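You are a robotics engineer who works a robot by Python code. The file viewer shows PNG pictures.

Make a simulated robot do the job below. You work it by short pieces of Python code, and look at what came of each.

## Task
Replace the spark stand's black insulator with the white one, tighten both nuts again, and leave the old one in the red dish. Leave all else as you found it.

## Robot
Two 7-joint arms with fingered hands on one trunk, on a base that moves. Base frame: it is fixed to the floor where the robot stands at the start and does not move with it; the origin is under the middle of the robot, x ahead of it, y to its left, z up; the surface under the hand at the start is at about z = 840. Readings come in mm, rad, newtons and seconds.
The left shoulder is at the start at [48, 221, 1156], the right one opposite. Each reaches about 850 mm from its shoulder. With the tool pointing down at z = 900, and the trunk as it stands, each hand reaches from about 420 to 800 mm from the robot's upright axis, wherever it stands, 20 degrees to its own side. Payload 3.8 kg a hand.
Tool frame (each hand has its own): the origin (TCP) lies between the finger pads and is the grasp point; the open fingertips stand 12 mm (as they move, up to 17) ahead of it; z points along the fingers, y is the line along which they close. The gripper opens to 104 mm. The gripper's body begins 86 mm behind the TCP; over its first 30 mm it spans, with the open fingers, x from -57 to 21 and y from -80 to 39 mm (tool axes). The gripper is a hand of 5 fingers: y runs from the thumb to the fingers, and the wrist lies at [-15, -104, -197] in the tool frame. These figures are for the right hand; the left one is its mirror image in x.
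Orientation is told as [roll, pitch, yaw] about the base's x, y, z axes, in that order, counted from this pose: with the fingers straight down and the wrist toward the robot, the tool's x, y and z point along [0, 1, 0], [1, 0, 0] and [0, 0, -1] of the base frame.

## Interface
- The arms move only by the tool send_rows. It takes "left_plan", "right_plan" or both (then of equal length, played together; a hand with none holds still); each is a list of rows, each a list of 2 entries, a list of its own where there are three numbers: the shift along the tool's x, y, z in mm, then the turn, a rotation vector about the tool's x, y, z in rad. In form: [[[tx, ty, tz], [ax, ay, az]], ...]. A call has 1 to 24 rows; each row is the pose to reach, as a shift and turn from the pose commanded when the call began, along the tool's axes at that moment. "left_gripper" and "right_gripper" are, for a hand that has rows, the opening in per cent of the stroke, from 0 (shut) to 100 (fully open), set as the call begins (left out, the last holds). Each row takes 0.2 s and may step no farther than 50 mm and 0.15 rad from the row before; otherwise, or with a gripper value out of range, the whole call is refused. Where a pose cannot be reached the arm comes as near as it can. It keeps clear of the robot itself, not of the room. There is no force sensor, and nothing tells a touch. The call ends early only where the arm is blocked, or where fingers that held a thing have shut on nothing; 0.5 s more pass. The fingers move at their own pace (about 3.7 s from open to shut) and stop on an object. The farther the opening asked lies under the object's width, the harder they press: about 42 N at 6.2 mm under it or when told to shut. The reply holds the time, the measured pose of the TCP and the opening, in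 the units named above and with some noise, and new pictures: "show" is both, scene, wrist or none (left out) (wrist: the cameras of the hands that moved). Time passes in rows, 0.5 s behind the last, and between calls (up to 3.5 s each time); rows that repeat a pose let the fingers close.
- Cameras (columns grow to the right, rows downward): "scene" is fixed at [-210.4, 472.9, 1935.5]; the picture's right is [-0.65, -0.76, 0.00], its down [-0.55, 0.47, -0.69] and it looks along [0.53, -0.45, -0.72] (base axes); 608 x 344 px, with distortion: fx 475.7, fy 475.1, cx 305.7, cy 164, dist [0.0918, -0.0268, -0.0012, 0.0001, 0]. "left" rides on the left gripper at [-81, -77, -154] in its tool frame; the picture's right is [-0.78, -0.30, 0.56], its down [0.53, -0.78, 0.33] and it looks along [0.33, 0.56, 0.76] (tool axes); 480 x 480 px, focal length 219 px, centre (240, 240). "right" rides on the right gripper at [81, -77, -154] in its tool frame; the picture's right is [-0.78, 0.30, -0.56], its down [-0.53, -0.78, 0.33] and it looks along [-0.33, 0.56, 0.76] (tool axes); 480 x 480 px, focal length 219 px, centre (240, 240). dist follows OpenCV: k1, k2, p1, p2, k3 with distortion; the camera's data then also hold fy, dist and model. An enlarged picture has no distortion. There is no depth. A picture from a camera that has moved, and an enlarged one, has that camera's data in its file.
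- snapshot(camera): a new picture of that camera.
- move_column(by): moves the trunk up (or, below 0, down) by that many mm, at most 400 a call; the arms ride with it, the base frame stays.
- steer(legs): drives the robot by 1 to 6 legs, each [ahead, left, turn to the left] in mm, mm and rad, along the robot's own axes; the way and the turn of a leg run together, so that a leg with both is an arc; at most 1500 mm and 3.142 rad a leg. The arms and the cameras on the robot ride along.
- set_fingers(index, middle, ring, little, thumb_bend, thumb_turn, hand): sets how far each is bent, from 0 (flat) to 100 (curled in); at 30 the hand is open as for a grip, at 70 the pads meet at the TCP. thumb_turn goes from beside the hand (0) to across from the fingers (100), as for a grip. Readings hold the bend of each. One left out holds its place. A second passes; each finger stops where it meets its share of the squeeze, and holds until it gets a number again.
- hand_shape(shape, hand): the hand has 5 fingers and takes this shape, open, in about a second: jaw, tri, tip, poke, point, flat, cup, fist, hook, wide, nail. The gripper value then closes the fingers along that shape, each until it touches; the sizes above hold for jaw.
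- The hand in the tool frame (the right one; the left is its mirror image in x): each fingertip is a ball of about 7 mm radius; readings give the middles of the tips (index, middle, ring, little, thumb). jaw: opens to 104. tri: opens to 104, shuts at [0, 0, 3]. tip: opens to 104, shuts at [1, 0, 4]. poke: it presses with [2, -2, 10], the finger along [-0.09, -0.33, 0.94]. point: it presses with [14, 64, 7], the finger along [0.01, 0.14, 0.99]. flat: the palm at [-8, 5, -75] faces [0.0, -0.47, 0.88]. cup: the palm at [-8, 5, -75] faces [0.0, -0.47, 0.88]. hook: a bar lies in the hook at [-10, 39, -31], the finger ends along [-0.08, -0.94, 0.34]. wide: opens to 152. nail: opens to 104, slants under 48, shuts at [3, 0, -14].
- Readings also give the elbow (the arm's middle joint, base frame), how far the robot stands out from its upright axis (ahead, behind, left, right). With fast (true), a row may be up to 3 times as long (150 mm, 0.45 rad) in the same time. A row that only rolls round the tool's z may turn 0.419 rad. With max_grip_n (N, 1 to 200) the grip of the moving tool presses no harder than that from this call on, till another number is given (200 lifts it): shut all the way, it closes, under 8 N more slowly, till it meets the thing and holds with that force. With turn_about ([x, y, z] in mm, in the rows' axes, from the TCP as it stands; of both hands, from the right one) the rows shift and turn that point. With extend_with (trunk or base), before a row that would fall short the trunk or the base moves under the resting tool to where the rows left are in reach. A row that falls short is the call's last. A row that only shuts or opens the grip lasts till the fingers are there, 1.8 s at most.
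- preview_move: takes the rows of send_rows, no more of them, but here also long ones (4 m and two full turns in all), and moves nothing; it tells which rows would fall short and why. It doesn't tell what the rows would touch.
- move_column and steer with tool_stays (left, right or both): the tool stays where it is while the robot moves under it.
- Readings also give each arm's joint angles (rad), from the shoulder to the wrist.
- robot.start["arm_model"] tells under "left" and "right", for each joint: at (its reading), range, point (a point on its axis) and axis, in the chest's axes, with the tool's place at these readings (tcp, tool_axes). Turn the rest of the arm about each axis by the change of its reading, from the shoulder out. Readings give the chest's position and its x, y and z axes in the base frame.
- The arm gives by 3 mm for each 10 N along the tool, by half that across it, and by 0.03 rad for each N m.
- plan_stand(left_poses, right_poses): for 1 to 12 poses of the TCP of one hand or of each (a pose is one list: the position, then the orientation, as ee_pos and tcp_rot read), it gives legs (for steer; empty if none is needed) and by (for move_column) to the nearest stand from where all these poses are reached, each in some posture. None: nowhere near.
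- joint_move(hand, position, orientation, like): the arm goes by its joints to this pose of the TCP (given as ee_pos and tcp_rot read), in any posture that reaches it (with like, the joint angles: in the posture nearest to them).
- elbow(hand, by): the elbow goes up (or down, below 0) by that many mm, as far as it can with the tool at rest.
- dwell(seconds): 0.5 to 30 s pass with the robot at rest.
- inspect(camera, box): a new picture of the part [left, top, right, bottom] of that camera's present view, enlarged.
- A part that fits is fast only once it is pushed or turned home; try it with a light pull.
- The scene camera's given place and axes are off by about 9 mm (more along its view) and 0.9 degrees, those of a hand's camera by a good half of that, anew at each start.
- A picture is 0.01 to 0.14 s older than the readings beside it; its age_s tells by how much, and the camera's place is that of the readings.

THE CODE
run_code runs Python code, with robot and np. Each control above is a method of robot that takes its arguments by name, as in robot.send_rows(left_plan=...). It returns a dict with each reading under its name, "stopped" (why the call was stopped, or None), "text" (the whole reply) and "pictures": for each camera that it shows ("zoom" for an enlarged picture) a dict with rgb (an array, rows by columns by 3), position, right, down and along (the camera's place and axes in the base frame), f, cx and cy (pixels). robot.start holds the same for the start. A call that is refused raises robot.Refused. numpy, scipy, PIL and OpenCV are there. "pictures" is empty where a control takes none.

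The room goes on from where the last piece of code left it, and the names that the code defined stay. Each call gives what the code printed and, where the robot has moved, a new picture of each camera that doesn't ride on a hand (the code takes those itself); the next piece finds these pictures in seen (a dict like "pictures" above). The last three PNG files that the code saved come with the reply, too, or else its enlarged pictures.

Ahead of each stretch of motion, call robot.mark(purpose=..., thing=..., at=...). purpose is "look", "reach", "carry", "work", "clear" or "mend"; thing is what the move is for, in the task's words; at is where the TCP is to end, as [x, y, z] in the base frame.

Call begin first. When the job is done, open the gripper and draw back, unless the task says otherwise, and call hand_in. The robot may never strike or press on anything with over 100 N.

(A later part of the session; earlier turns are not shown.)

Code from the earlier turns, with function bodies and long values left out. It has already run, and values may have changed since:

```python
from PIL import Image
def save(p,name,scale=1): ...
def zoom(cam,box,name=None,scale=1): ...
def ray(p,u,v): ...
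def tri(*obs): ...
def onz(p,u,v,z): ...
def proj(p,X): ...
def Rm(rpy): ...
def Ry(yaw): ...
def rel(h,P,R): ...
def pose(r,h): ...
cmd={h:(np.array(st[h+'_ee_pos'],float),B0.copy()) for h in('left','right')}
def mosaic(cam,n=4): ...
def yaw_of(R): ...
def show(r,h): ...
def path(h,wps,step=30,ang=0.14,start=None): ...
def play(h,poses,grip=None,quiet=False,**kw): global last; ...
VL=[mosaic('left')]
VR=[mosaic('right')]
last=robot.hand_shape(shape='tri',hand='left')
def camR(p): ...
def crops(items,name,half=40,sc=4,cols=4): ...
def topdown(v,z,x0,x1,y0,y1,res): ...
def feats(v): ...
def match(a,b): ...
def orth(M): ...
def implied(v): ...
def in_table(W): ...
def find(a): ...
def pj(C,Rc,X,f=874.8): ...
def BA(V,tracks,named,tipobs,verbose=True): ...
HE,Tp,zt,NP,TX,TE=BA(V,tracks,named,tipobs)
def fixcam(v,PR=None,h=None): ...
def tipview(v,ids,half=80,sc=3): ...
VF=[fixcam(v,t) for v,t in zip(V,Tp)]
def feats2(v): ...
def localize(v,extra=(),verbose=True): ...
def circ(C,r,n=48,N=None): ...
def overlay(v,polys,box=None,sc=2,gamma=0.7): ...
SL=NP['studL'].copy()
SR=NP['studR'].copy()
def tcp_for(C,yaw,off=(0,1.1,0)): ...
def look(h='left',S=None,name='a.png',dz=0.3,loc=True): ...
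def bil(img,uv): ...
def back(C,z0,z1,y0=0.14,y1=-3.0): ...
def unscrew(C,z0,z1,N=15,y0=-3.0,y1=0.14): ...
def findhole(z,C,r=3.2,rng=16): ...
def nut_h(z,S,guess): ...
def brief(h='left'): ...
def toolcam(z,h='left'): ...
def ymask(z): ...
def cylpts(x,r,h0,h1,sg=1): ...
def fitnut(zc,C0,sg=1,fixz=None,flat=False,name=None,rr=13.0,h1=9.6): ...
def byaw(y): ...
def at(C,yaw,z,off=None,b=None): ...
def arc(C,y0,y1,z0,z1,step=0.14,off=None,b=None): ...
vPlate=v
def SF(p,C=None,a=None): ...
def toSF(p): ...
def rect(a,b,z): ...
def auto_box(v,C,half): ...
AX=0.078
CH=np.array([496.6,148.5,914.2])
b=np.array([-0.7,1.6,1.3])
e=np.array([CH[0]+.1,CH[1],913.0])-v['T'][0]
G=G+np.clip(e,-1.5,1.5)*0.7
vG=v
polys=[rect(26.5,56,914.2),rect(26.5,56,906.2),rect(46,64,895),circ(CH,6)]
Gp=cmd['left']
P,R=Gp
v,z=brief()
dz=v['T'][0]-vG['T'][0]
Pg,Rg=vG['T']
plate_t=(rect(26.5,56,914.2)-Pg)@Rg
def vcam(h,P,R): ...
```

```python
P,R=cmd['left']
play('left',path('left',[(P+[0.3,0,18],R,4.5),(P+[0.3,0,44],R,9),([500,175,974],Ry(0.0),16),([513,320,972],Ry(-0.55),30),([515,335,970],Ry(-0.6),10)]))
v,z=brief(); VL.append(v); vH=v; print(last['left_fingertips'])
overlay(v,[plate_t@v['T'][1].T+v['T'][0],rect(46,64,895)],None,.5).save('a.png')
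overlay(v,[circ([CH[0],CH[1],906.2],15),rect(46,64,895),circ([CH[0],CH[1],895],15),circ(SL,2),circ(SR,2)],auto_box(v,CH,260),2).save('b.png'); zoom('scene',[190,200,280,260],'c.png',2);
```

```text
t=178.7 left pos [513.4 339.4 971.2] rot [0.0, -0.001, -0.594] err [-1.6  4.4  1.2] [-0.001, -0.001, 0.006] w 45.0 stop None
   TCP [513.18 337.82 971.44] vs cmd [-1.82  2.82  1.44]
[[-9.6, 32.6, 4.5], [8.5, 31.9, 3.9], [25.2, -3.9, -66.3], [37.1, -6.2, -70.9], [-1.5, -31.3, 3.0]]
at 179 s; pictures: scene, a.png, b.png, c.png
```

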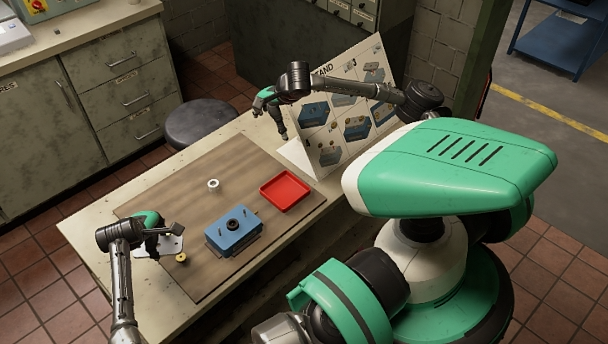

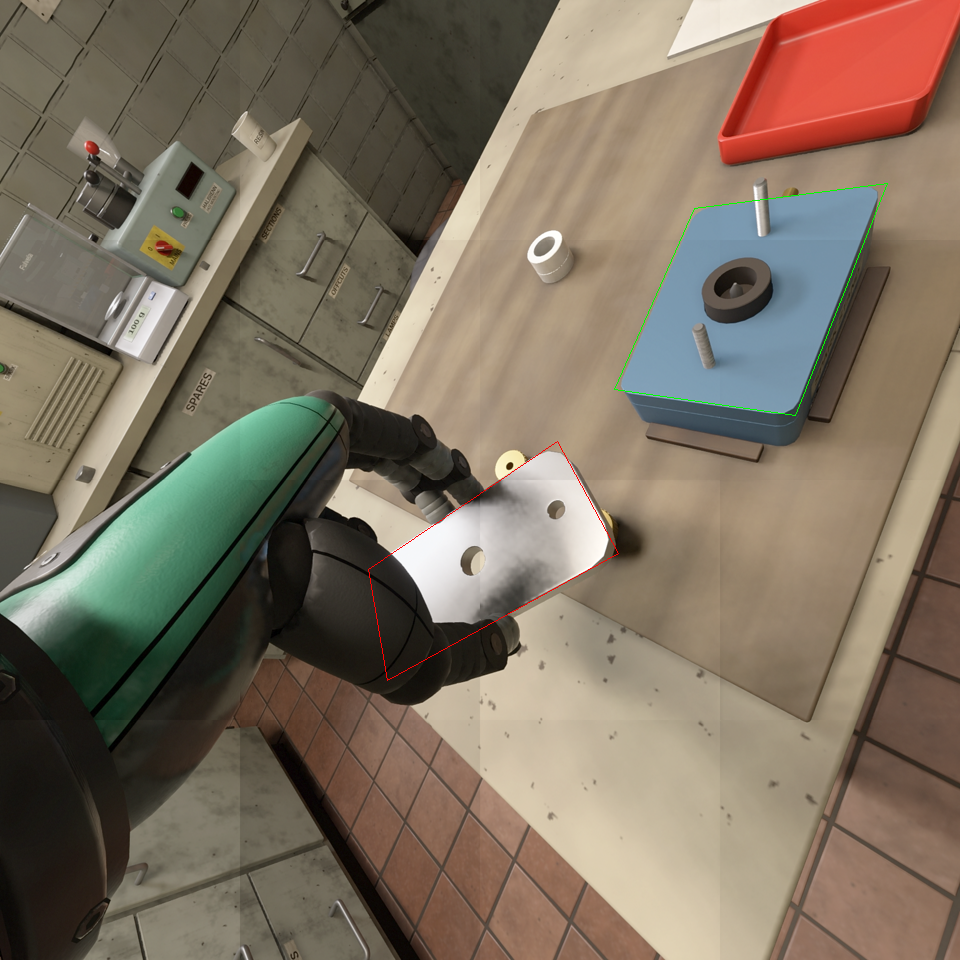

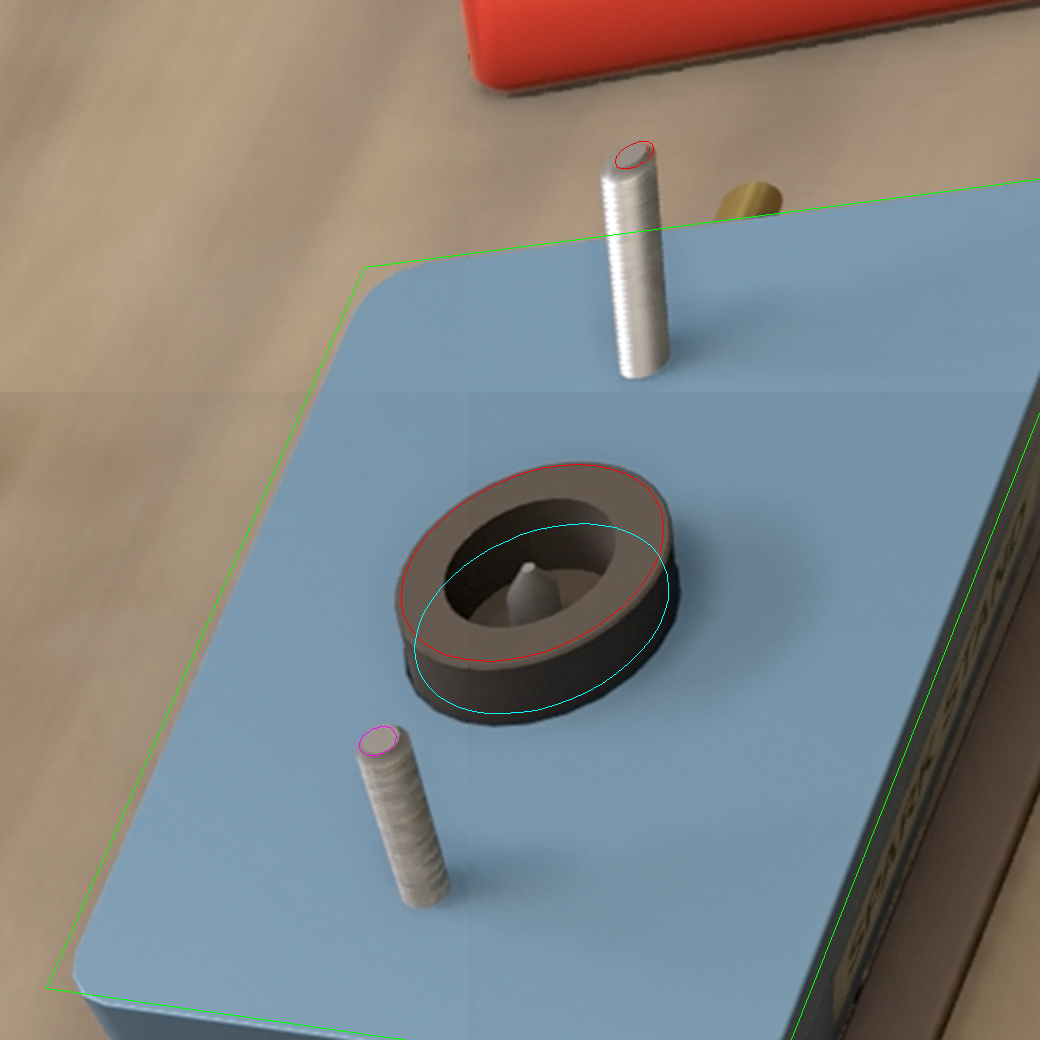

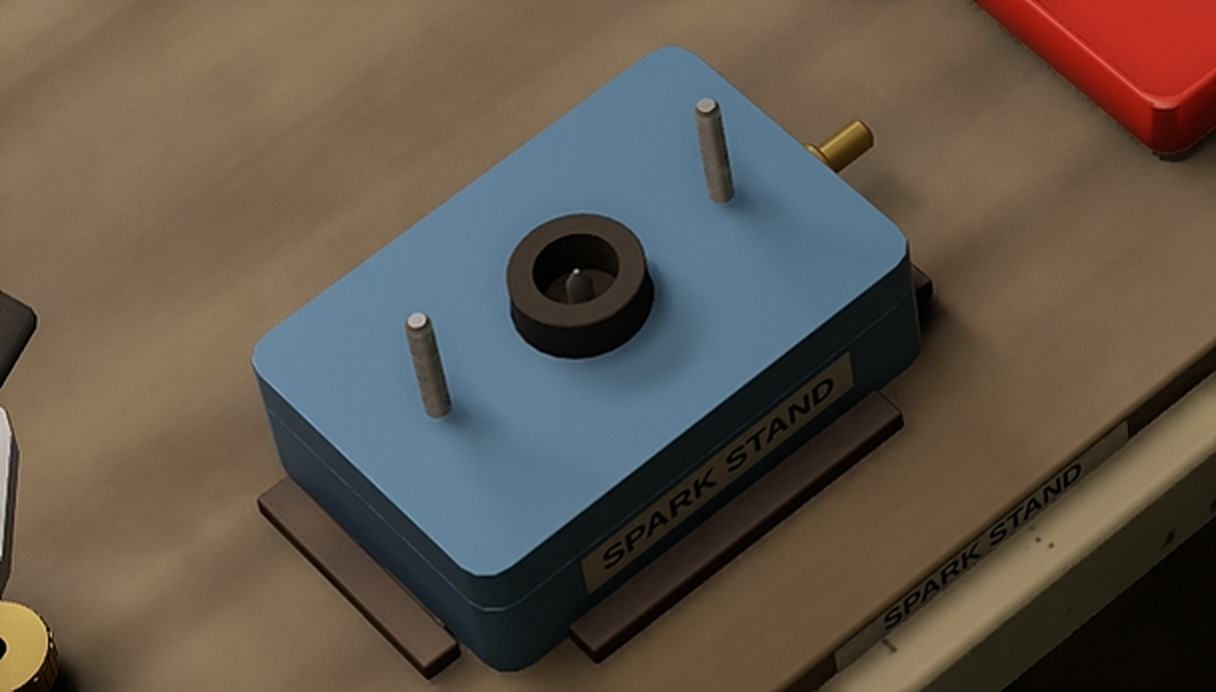

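```python
vr0=VF[4]
print('dish corners',[tri((vr0,a[0]*2,a[1]*2),(VF[1],b_[0]*2,b_[1]*2)) for a,b_ in(((268,579),(561,317)),((382,621),(564,239)),((333,762),(666,197)),((188,727),(669,283)))])
print([tri((vr0,a[0]*2,a[1]*2),(vPlate,b_[0]*2,b_[1]*2)) for a,b_ in(((268,579),(663,273)),((382,621),(740,137)),((333,762),(953,107)),((188,727),(861,287)))])
WC=np.array([496.6,148.8,906.2]); YR=0.4
def atR(C,z,yaw=YR,b=(0,0,0),off=(0,1.0,0)):
    P,R=tcp_for([C[0],C[1],z],yaw,off); return (P-np.array(b,float),R)
print(robot.preview_move(right_plan=[rel('right',*atR(WC,980)),rel('right',*atR(WC,906)),rel('right',*atR(WC,970)),rel('right',*atR([530,-50],970)),rel('right',*atR([530,-50],882)),rel('right',*atR([600,0],940)),rel('right',*atR(NP['white'],880))])['text'][:300])
robot.mark(purpose='reach',thing='black insulator',at=[496,148,906])
last=robot.hand_shape(shape='tri',hand='right')
play('right',path('right',[([515,105,1015],Ry(0.3),32),(*atR(WC,965),20),(*atR(WC,935),12)]),grip=46)
v,z=brief('right'); VR.append(v); print(last['right_fingertips'],last['right_joint angles'])
overlay(v,[circ(WC,15.7),rect(46,64,894.2),circ([WC[0],WC[1],894.2],16.4),circ(SL,2),circ(SR,2)],auto_box(v,WC,300),1.6).save('a.png')
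zoom('left',[280,40,440,200],'b.png',2);
```

```text
dish corners [(array([568.97,   8.98, 869.72]), [0.33, 0.33]), (array([576.08, -89.08, 878.3 ]), [0.4, 0.4]), (array([471.58, -99.45, 873.73]), [0.56, 0.56]), (array([463.65,   2.44, 869.43]), [0.19, 0.19])]
[(array([567.64,   9.33, 874.97]), [0.13, 0.13]), (array([574.87, -90.42, 877.12]), [2.16, 2.16]), (array([472.38, -97.78, 877.53]), [0.14, 0.14]), (array([463.9 ,   2.81, 873.47]), [0.18, 0.18])]
every row is in reach
right fingertips at the last pose, as now bent (base frame): [[719.0, 128.0, 878.0], [727.0, 113.0, 877.0], [733.0, 97.0, 881.0], [737.0, 82.0, 900.0], [614.0, 77.0, 879.0]]
t=183.0 right pos [496.5 147.4 935.9] rot [0.0, 0.004, 0.401] err [ 0.82 -1.01  0.9 ] [-0.002, 0.004, 0.001] w 46.9 stop None
   TCP [496.49 147.85 936.94] vs cmd [ 0.81 -0.56  1.94]
[[8.7, 30.7, 4.0], [-8.4, 30.6, 4.6], [-24.8, -6.8, -54.5], [-37.3, -8.0, -61.6], [0.4, -31.7, 2.9]] [1.484, 0.119, -1.407, 1.595, -2.342, 1.382, -2.084]
at 183 s; pictures: scene, a.png, b.png
```

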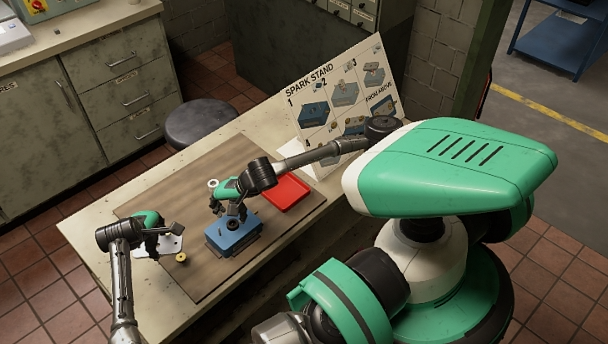

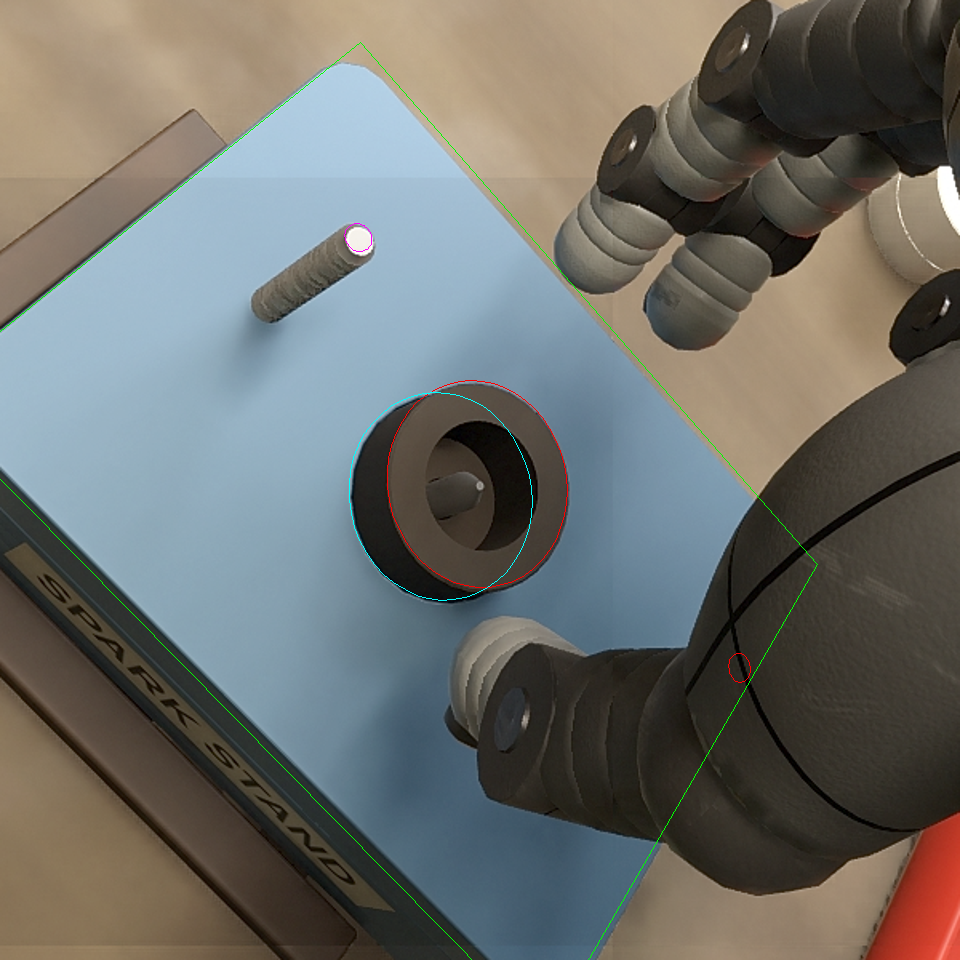

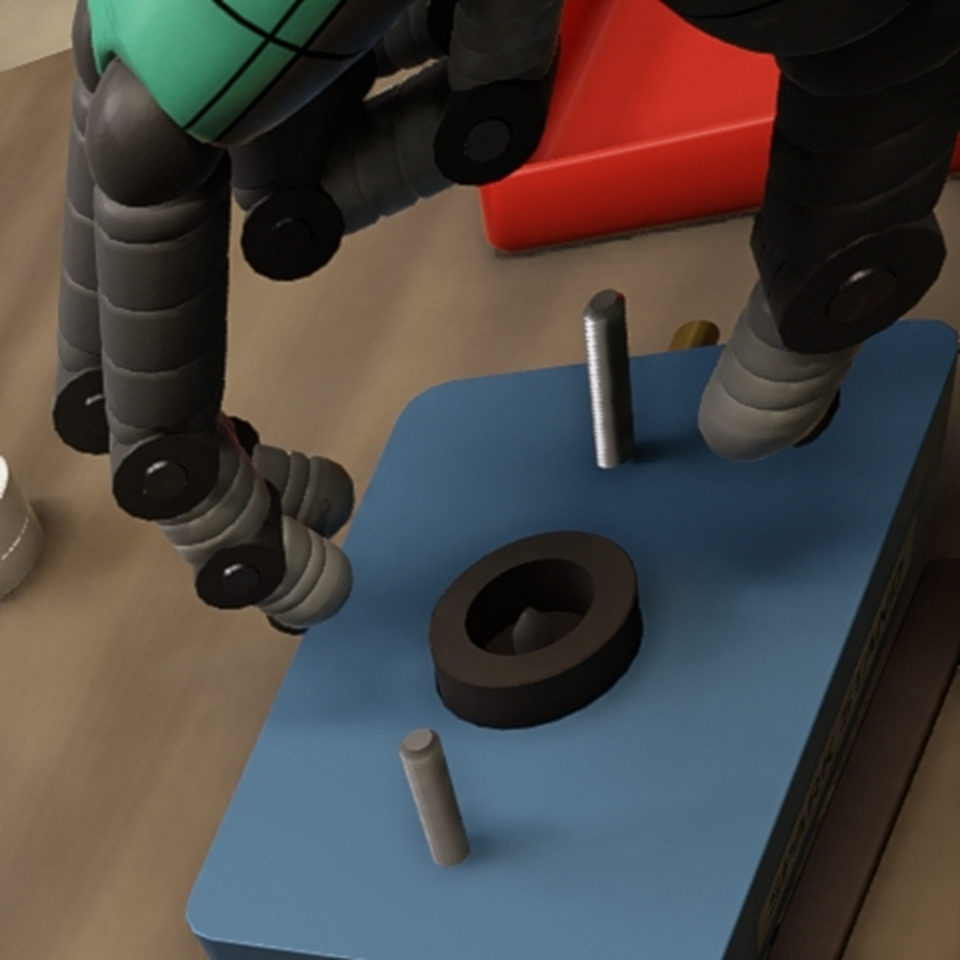

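```python
def unbox(v,C,half,sc,u,w): b=[int(x) for x in auto_box(v,C,half)]; return (v,b[0]+u/sc,b[1]+w/sc)
pin=tri(unbox(vH,CH,260,2,528.5,566.5),unbox(v,WC,300,1.6,480,486)); print('pin',pin)
print('studL',tri(unbox(vH,CH,260,2,379,740),unbox(v,WC,300,1.6,358.5,240)))
def sph(v,t,r=7):
    n=(t-v['position']);n/=np.linalg.norm(n);e1=np.cross(n,[0,0,1]);e1/=np.linalg.norm(e1);e2=np.cross(n,e1)
    return np.array([t+r*(np.cos(a)*e1+np.sin(a)*e2) for a in np.linspace(0,2*np.pi,40)])
WC=np.array([pin[0][0],pin[0][1],906.2])
bR=np.array([0.7,-0.5,1.8])
play('right',path('right',[(*atR(WC,916,b=bR),8),(*atR(WC,906.6,b=bR),4)]))
v,z=brief('right'); VR.append(v); print(last['right_fingertips'])
overlay(v,[circ(WC,15.7),rect(46,64,894.2),circ([WC[0],WC[1],894.2],16.4),circ(SL,2),circ(SR,2)],auto_box(v,WC,240),2).save('a.png')
vl=localize(mosaic('left')); tips=v['T'][0]+v['tips']@v['T'][1].T
overlay(vl,[sph(vl,t) for t in tips],auto_box(vl,WC,240),2).save('b.png')
```

```text
pin (array([496.82, 148.03, 904.82]), [0.02, 0.02])
studL (array([493.38, 190.05, 927.63]), [0.07, 0.07])
t=184.5 right pos [494.7 148.1 906.7] rot [0.0, 0.004, 0.401] err [-0.49 -0.04  1.9 ] [-0.002, 0.004, 0.001] w 46.9 stop None
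   TCP [496.01 148.53 908.28] vs cmd [0.82 0.39 3.48]
[[8.7, 30.7, 4.0], [-8.4, 30.6, 4.6], [-24.8, -6.8, -54.5], [-37.3, -8.0, -61.6], [0.4, -31.7, 2.9]]
loc n 119 med 0.09 TCP [513.71 337.71 971.57] sd [0.06 0.06 0.09] vs cmd [-1.29  2.71  1.57] vs read [-0.25 -0.67  0.93] rot vs cmd mrad [0.8  0.22 5.22]
at 185 s; pictures: scene, a.png, b.png
```

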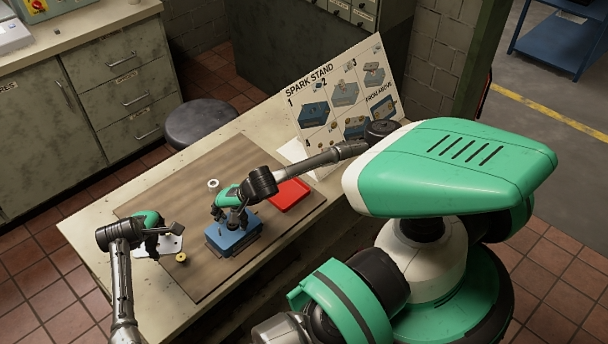

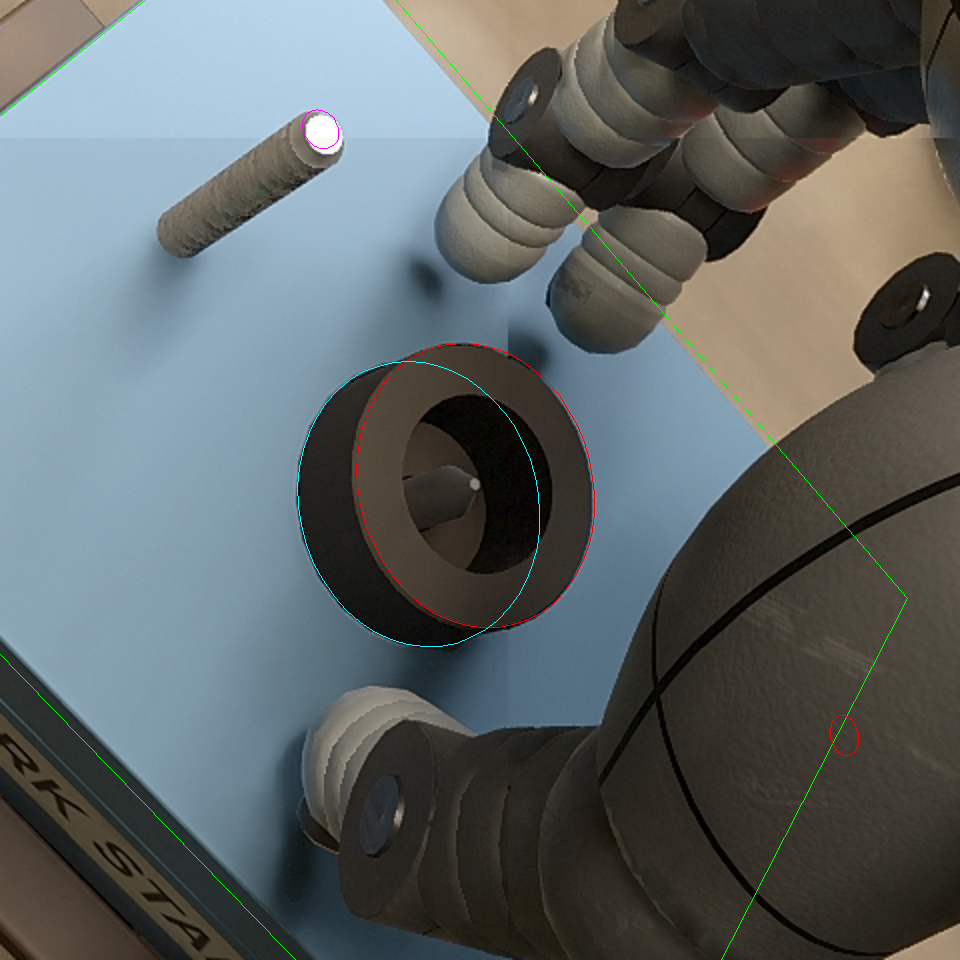

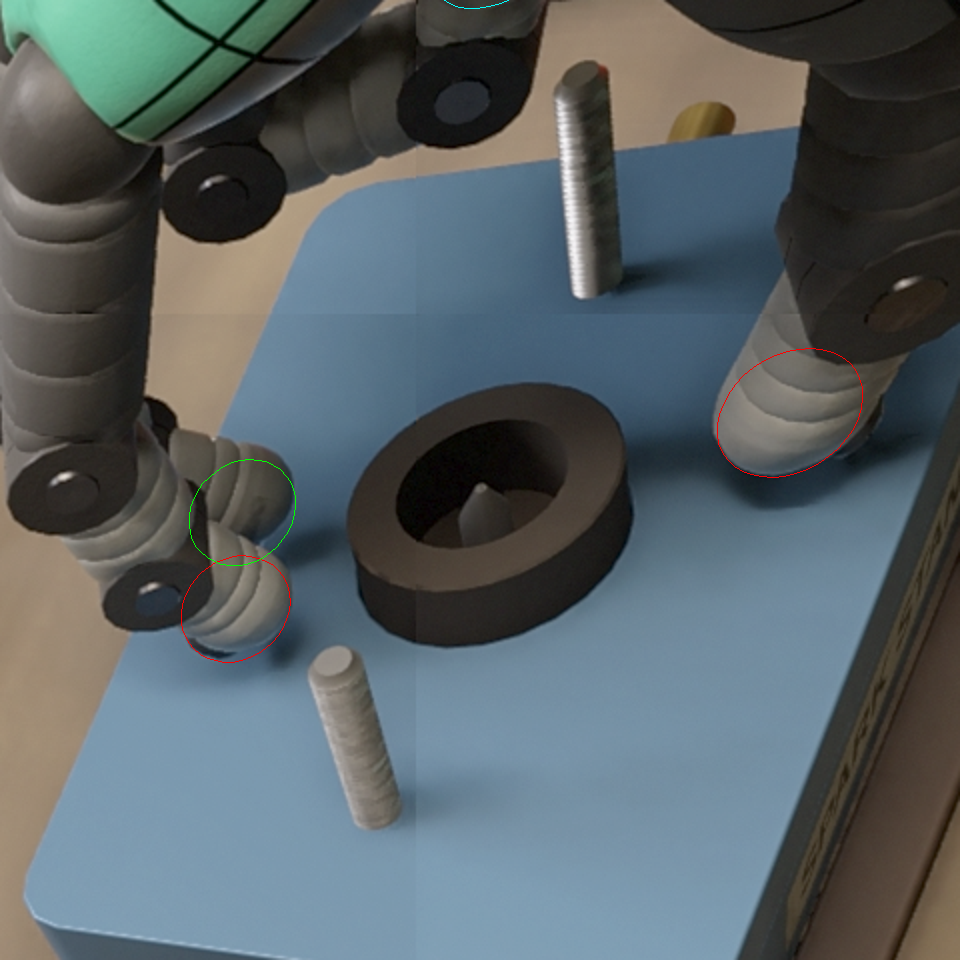

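```python
P,R=cmd['right']; P=P+[0,-0.7,-2.3]
play('right',[(P,R)]*6,grip=18,max_grip_n=15)
v,z=brief('right'); VR.append(v); vB=v; zB=z; print(last['right_fingertips']); GpR=cmd['right']
robot.mark(purpose='carry',thing='black insulator',at=[520,-44,884])
play('right',path('right',[(P+[0,0,11],R,3)]))
v,z=brief('right'); print(last['right_fingertips'])
Image.fromarray(np.hstack([np.array(overlay(q,[circ(WC,15.7),rect(46,64,894.2),circ(SL,2)],auto_box(q,WC,240),1.5)) for q in (vB,v)])).save('a.png')
vl=localize(mosaic('left')); tips=v['T'][0]+v['tips']@v['T'][1].T
overlay(vl,[sph(vl,t) for t in tips],auto_box(vl,WC,240),2).save('b.png')
```

```text
t=185.9 right pos [495.8 146.3 904.9] rot [0.0, 0.004, 0.401] err [ 0.61 -1.14  2.4 ] [-0.002, 0.004, 0.001] w 27.2 stop None
   TCP [495.86 147.56 905.26] vs cmd [0.66 0.12 2.76]
[[7.4, 20.3, 2.7], [-9.3, 19.6, 3.2], [-24.6, -7.2, -62.7], [-35.9, -7.2, -67.8], [0.1, -18.7, 2.6]]
t=187.2 right pos [495.  147.9 915.6] rot [0.0, 0.006, 0.401] err [-0.19  0.46  2.1 ] [-0.002, 0.006, 0.001] w 27.1 stop None
   TCP [496.01 147.49 915.88] vs cmd [0.82 0.05 2.38]
[[7.4, 20.3, 2.7], [-9.3, 19.6, 3.2], [-24.8, -4.8, -65.0], [-37.5, -5.7, -70.9], [0.1, -18.7, 2.6]]
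loc n 119 med 0.08 TCP [513.79 337.92 971.36] sd [0.06 0.05 0.1 ] vs cmd [-1.21  2.92  1.36] vs read [-0.17 -0.49  0.77] rot vs cmd mrad [0.59 0.1  5.11]
at 187 s; pictures: scene, a.png, b.png
```

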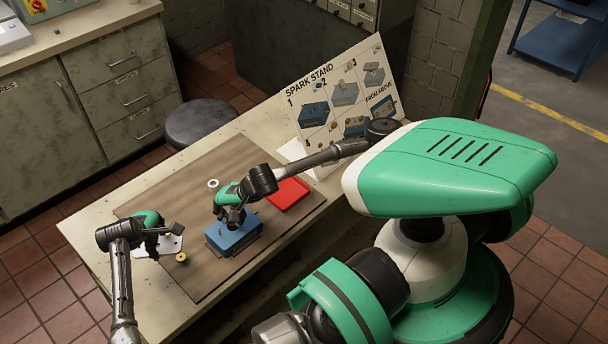

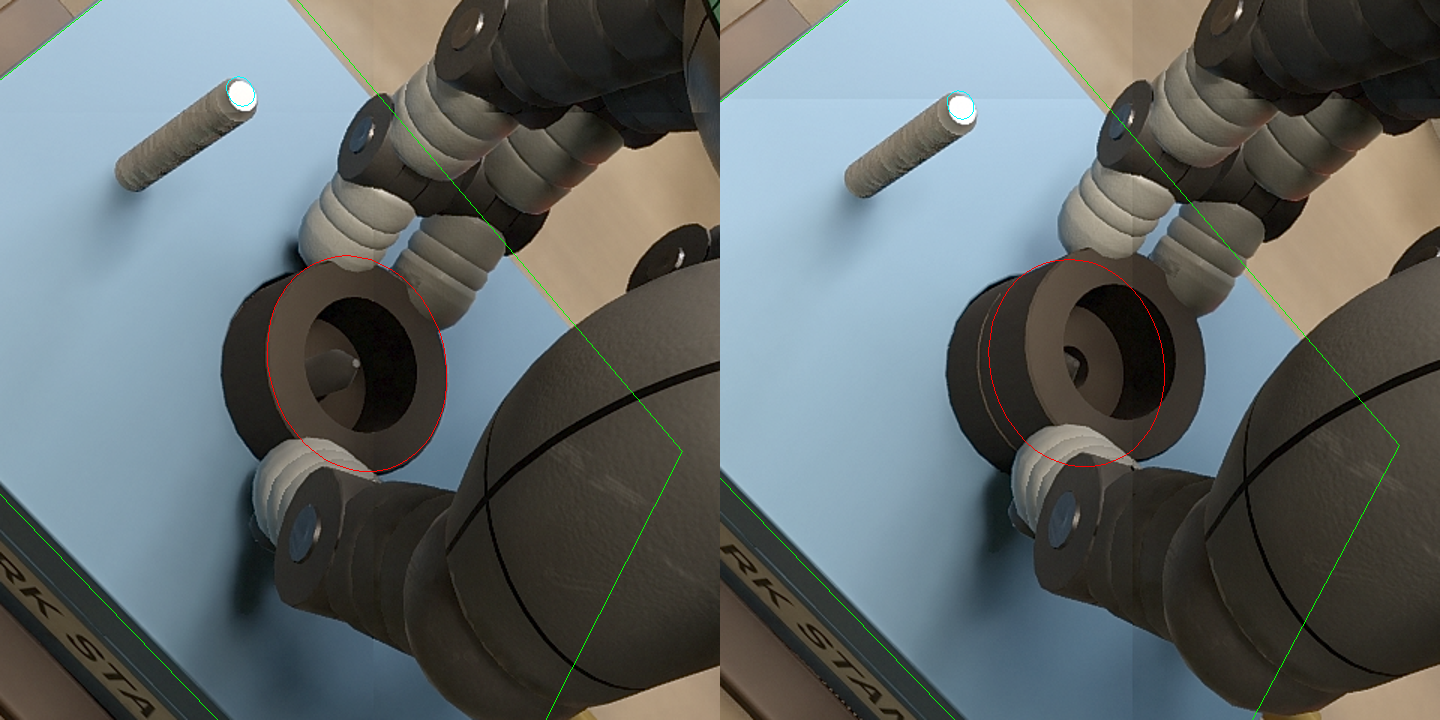

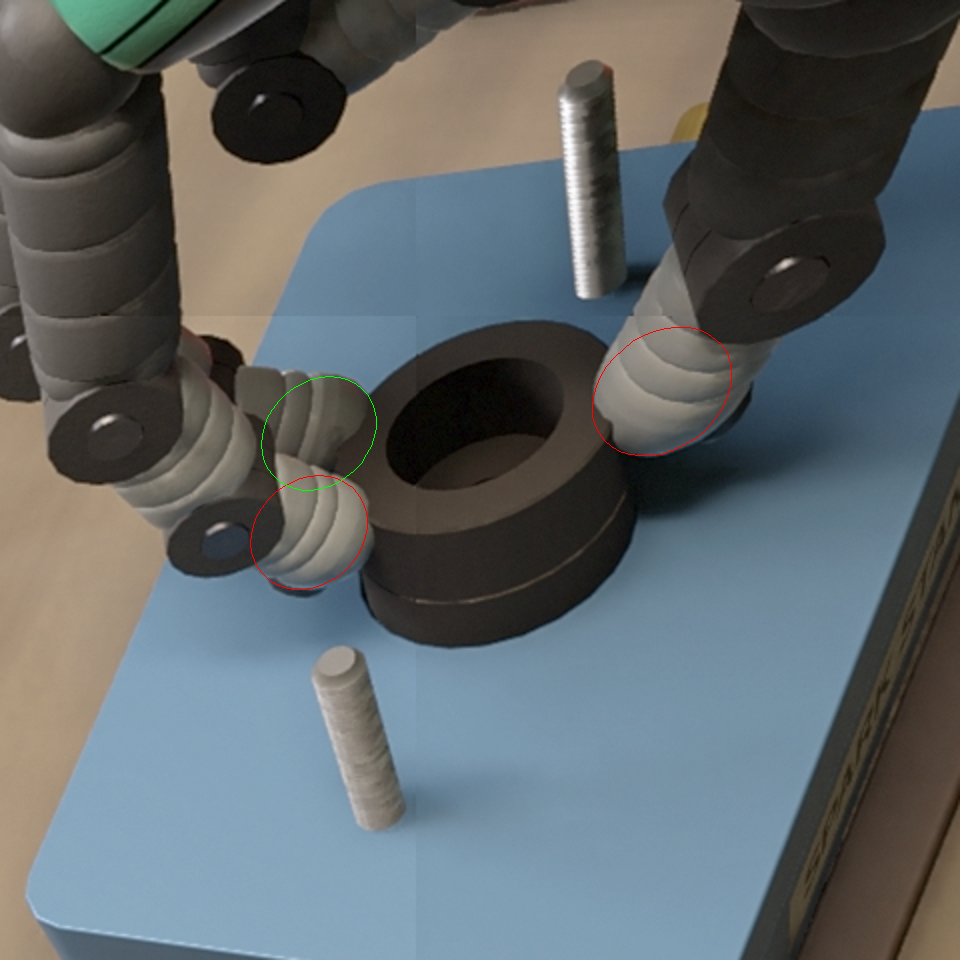

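```python
P,R=cmd['right']; DC=np.array([521,-40.])
play('right',path('right',[(P+[0,0,16],R,5.4),(P+[0,0,44],R,10),([500,115,968],R,18),([517,-15,960],R,28),([*DC,925],R,20),([*DC,890],R,12),([*DC,882],R,4)]))
v,z=brief('right'); VR.append(v); print(last['right_fingertips']); zD=z
Pt,Rt=v['T']; C=Pt+Rt@[0,1,-2.2]
overlay(v,[circ(C,15.7),circ(C-[0,0,26],15.7)],auto_box(v,C,320),1.5).save('a.png')
zs=zoom('scene',[245,160,335,220],'b.png',2)
vl=localize(mosaic('left')); vE=vl
overlay(vl,[circ([WC[0],WC[1],894.2],16.4),circ(pin[0],.7)],auto_box(vl,WC,240),2).save('c.png')
```

```text
t=191.8 right pos [521.4 -41.5 883.6] rot [0.0, 0.004, 0.401] err [ 0.4 -1.5  1.6] [-0.002, 0.004, 0.001] w 27.1 stop None
   TCP [520.77 -40.46 883.89] vs cmd [-0.23 -0.46  1.89]
[[7.4, 20.3, 2.7], [-9.3, 19.6, 3.2], [-24.8, -4.8, -65.0], [-37.5, -5.7, -70.9], [0.1, -18.7, 2.6]]
loc n 129 med 0.11 TCP [513.72 337.7  971.56] sd [0.06 0.06 0.09] vs cmd [-1.28  2.7   1.56] vs read [-0.24 -0.54  0.92] rot vs cmd mrad [0.76 0.26 5.19]
at 192 s; pictures: scene, a.png, b.png, c.png
```

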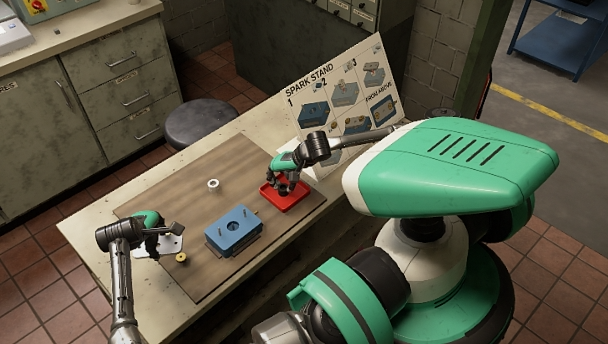

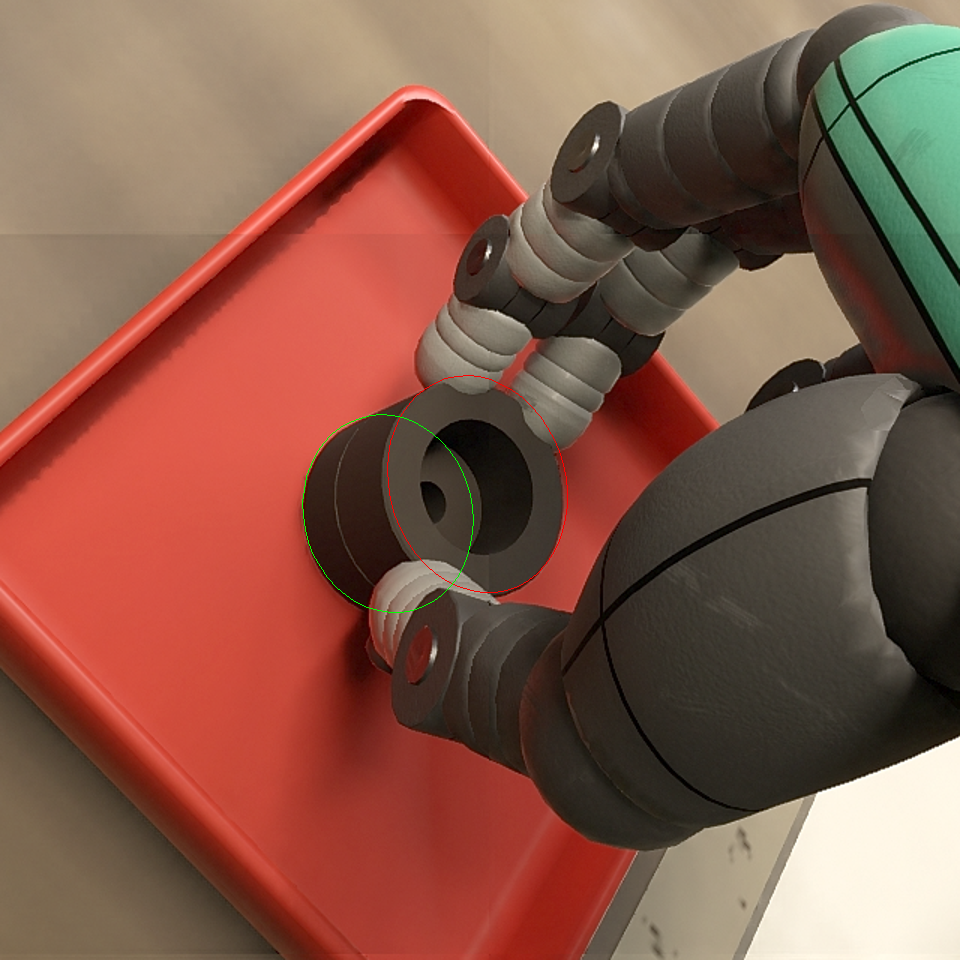

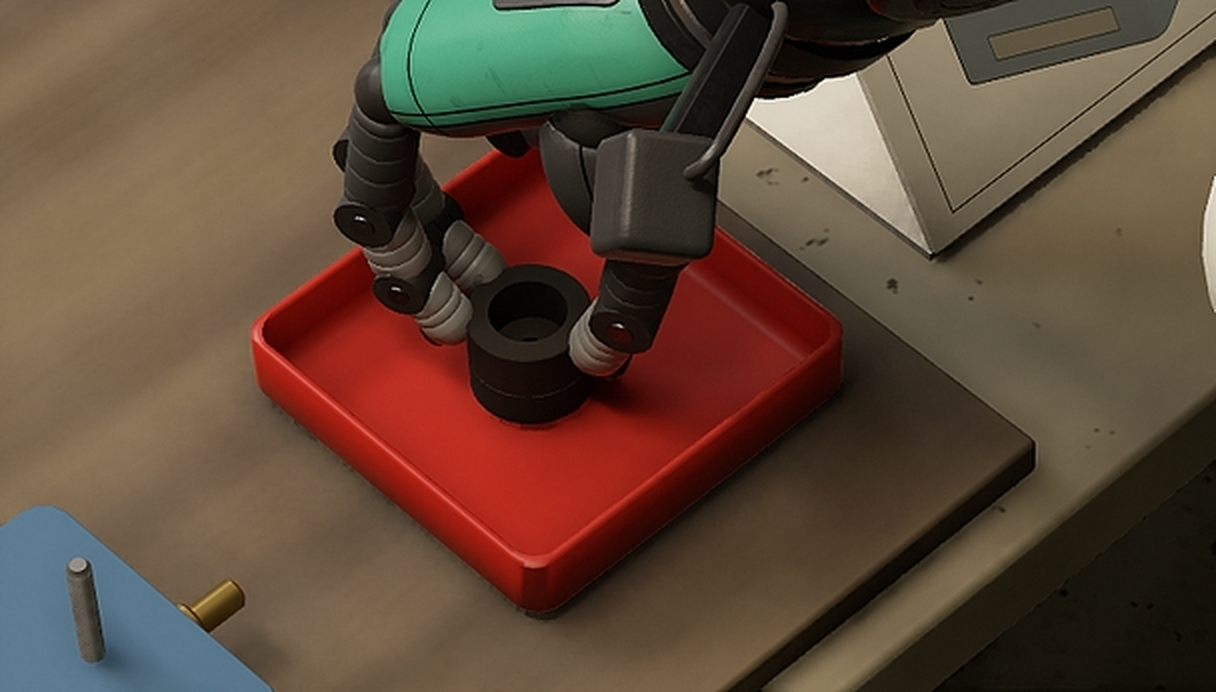

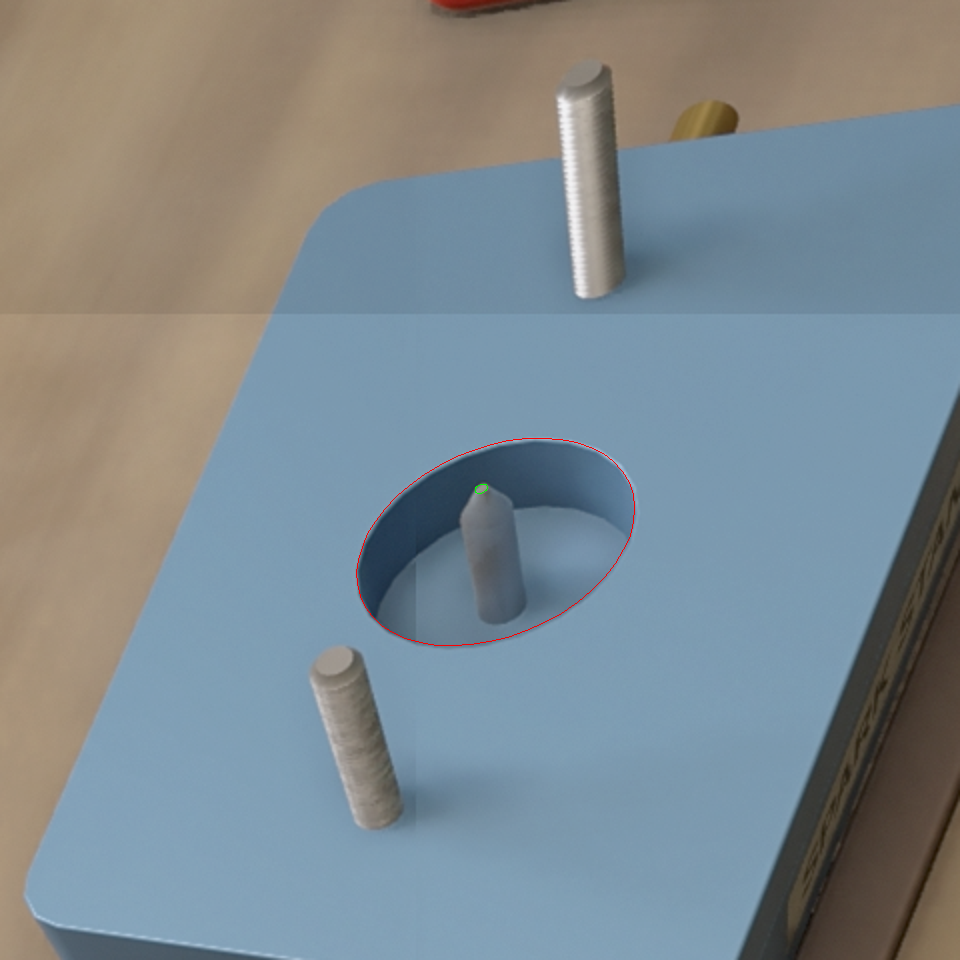

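```python
P,R=cmd['right']
play('right',path('right',[(P-[0,0,3.8],R,2)]))
v,z=brief('right'); zD2=z
robot.mark(purpose='clear',thing='black insulator',at=[521,-40,915])
P,R=cmd['right']
play('right',[(P,R)]*3+path('right',[(P+[0,0,35],R,12)]),grip=46)
v,z=brief('right'); VR.append(v)
Image.fromarray(np.hstack([zD['rgb'],zD2['rgb'],z['rgb']])).save('b.png')
WH=NP['white'].copy()
robot.mark(purpose='reach',thing='white insulator',at=[669,101,878])
bR=np.array([0.3,-0.3,2.0])
play('right',path('right',[([550,-12,930],R,22),([650,83,925],R,34),(*atR(WH,905,b=bR),16),(*atR(WH,896,b=bR),9)]))
v,z=brief('right'); VR.append(v)
overlay(v,[circ(WH,15.7),circ(WH-[0,0,26],15.7)],auto_box(v,WH,240),2).save('a.png')
```

```text
t=192.7 right pos [520.7 -41.1 881.6] rot [0.0, 0.0, 0.399] err [-0.3 -1.1  3.4] [0.0, 0.0, -0.001] w 27.0 stop None
   TCP [521.22 -39.57 882.39] vs cmd [0.22 0.43 4.19]
t=195.4 right pos [521.1 -42.1 915.6] rot [0.0, 0.002, 0.399] err [ 0.1 -2.1  2.4] [-0.001, 0.002, -0.001] w 48.2 stop None
   TCP [521.57 -40.76 915.49] vs cmd [ 0.57 -0.76  2.29]
t=198.1 right pos [667.4  98.1 896.6] rot [0.0, 0.002, 0.399] err [-0.76 -2.84  2.6 ] [-0.001, 0.002, -0.001] w 48.3 stop None
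   TCP [666.94  99.59 896.16] vs cmd [-1.21 -1.36  2.16]
at 198 s; pictures: scene, b.png, a.png
```

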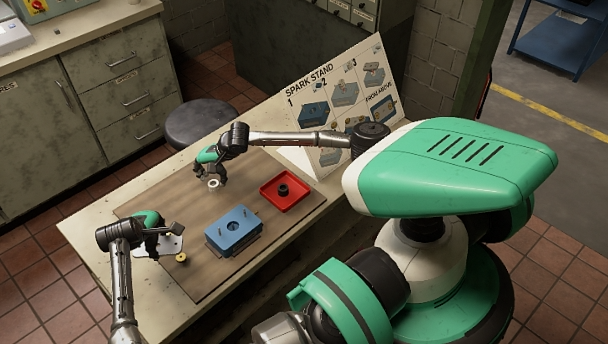

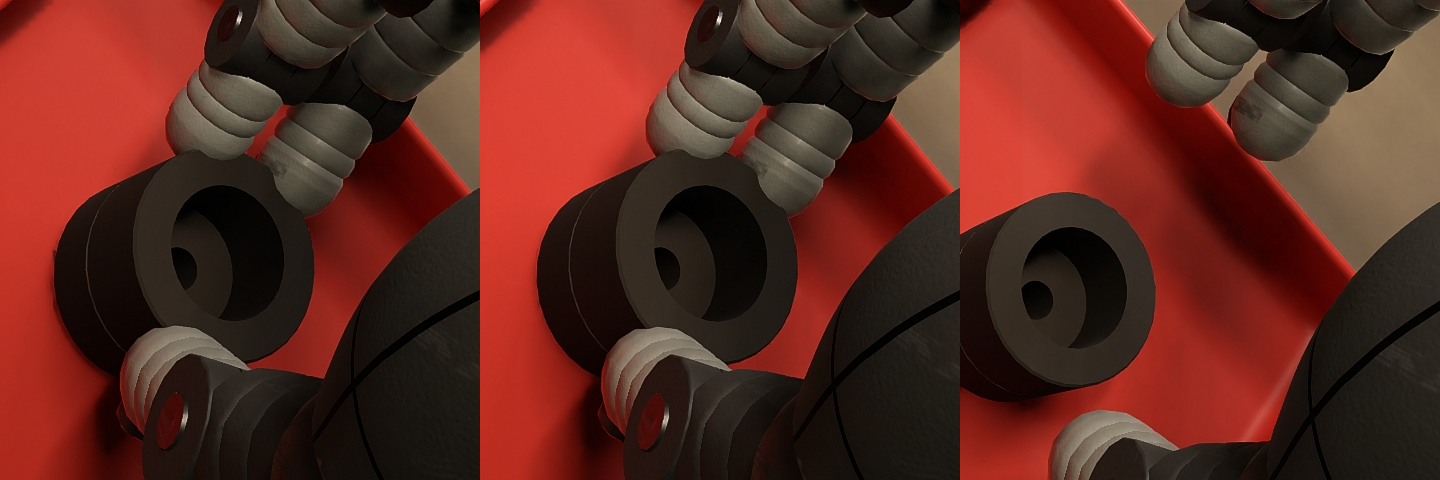

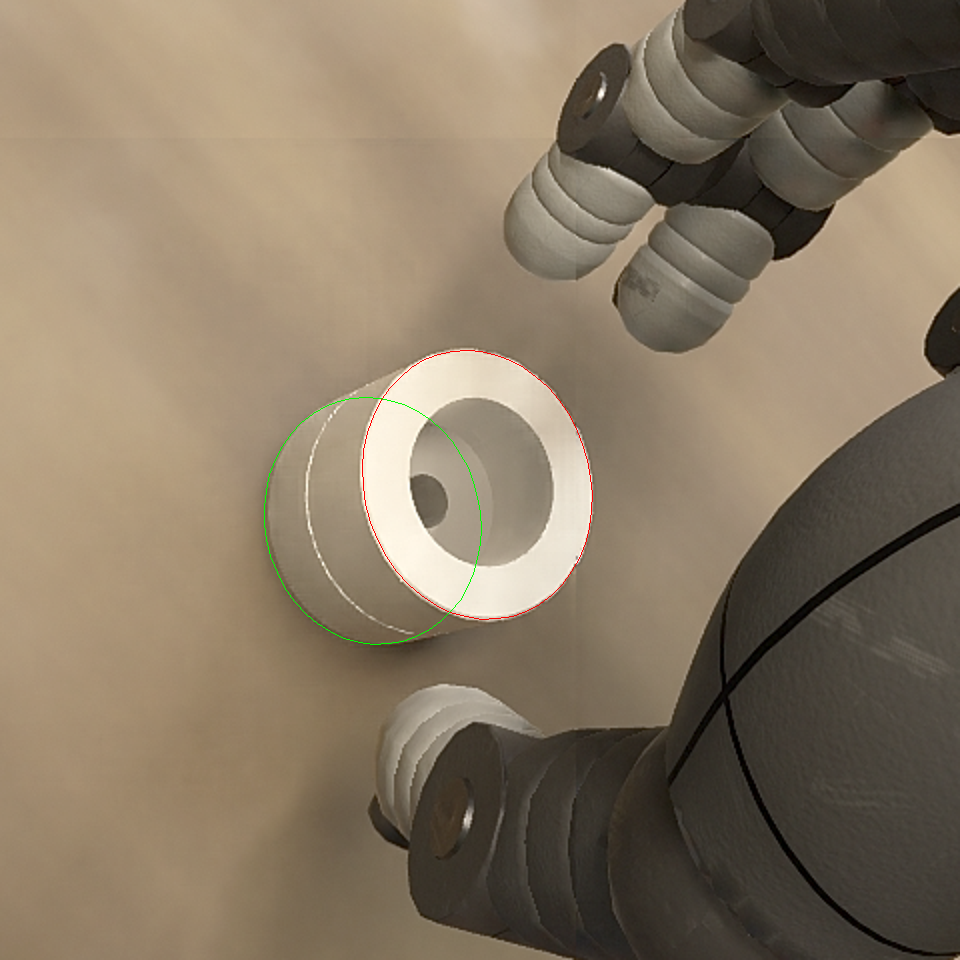

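```python
bR=np.array([-1.2,-1.3,2.2])
play('right',path('right',[(*atR(WH,879.2,b=bR),5)]))
v,z=brief('right'); e=atR(WH,879.2)[0]-v['T'][0]; print(e)
P,R=cmd['right']; P=P+np.clip(e,-1.5,1.5)*.7
play('right',[(P,R)]*6,grip=18,max_grip_n=15)
v,z=brief('right'); z_a=z; print(last['right_fingertips'])
robot.mark(purpose='carry',thing='white insulator',at=[496,148,905])
play('right',path('right',[(P+[0,0,12],R,6),(P+[-8,2,50],R,14)]))
v,z=brief('right'); print(last['right_fingertips'])
Pt,Rt=v['T']; C=Pt+Rt@[0,1,-2.2]
Image.fromarray(np.hstack([z_a['rgb'],np.array(overlay(z,[circ(C,15.8),circ(C-[0,0,26],15.8)],None,1))])).resize((1440,720)).save('a.png')
vl=localize(mosaic('left'))
overlay(vl,[circ(C,15.8),circ(C-[0,0,26],15.8)],auto_box(vl,C,160),3).save('b.png')
```

```text
t=199.5 right pos [669.4  99.6 877.2] rot [0.0, 0.002, 0.399] err [-0.26 -2.34  0.2 ] [-0.001, 0.002, -0.001] w 48.3 stop None
   TCP [668.79 100.92 878.75] vs cmd [-0.87 -1.02  1.75]
[-0.33 -0.28  0.45]
t=201.4 right pos [669.4  99.2 877.3] rot [0.0, 0.002, 0.399] err [-0.02 -2.54 -0.01] [-0.001, 0.002, -0.001] w 25.7 stop None
   TCP [668.69 100.59 878.98] vs cmd [-0.73 -1.15  1.67]
[[9.7, 19.1, 3.7], [-10.8, 19.3, 4.2], [-25.5, -6.0, -64.4], [-37.2, -5.9, -69.8], [-0.4, -20.5, 2.2]]
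t=202.8 right pos [661.  102.4 928.7] rot [0.0, 0.002, 0.399] err [-0.42 -1.34  1.39] [-0.001, 0.002, -0.001] w 25.7 stop None
   TCP [661.21 102.94 929.36] vs cmd [-0.21 -0.8   2.05]
[[9.7, 19.1, 3.7], [-10.8, 19.3, 4.2], [-25.4, -4.6, -64.0], [-37.3, -5.2, -69.8], [-0.4, -20.5, 2.2]]
loc n 120 med 0.09 TCP [513.69 337.79 971.61] sd [0.08 0.08 0.1 ] vs cmd [-1.31  2.79  1.61] vs read [-0.18 -0.63  0.86] rot vs cmd mrad [ 0.72 -0.32  5.1 ]
at 203 s; pictures: scene, a.png, b.png
```

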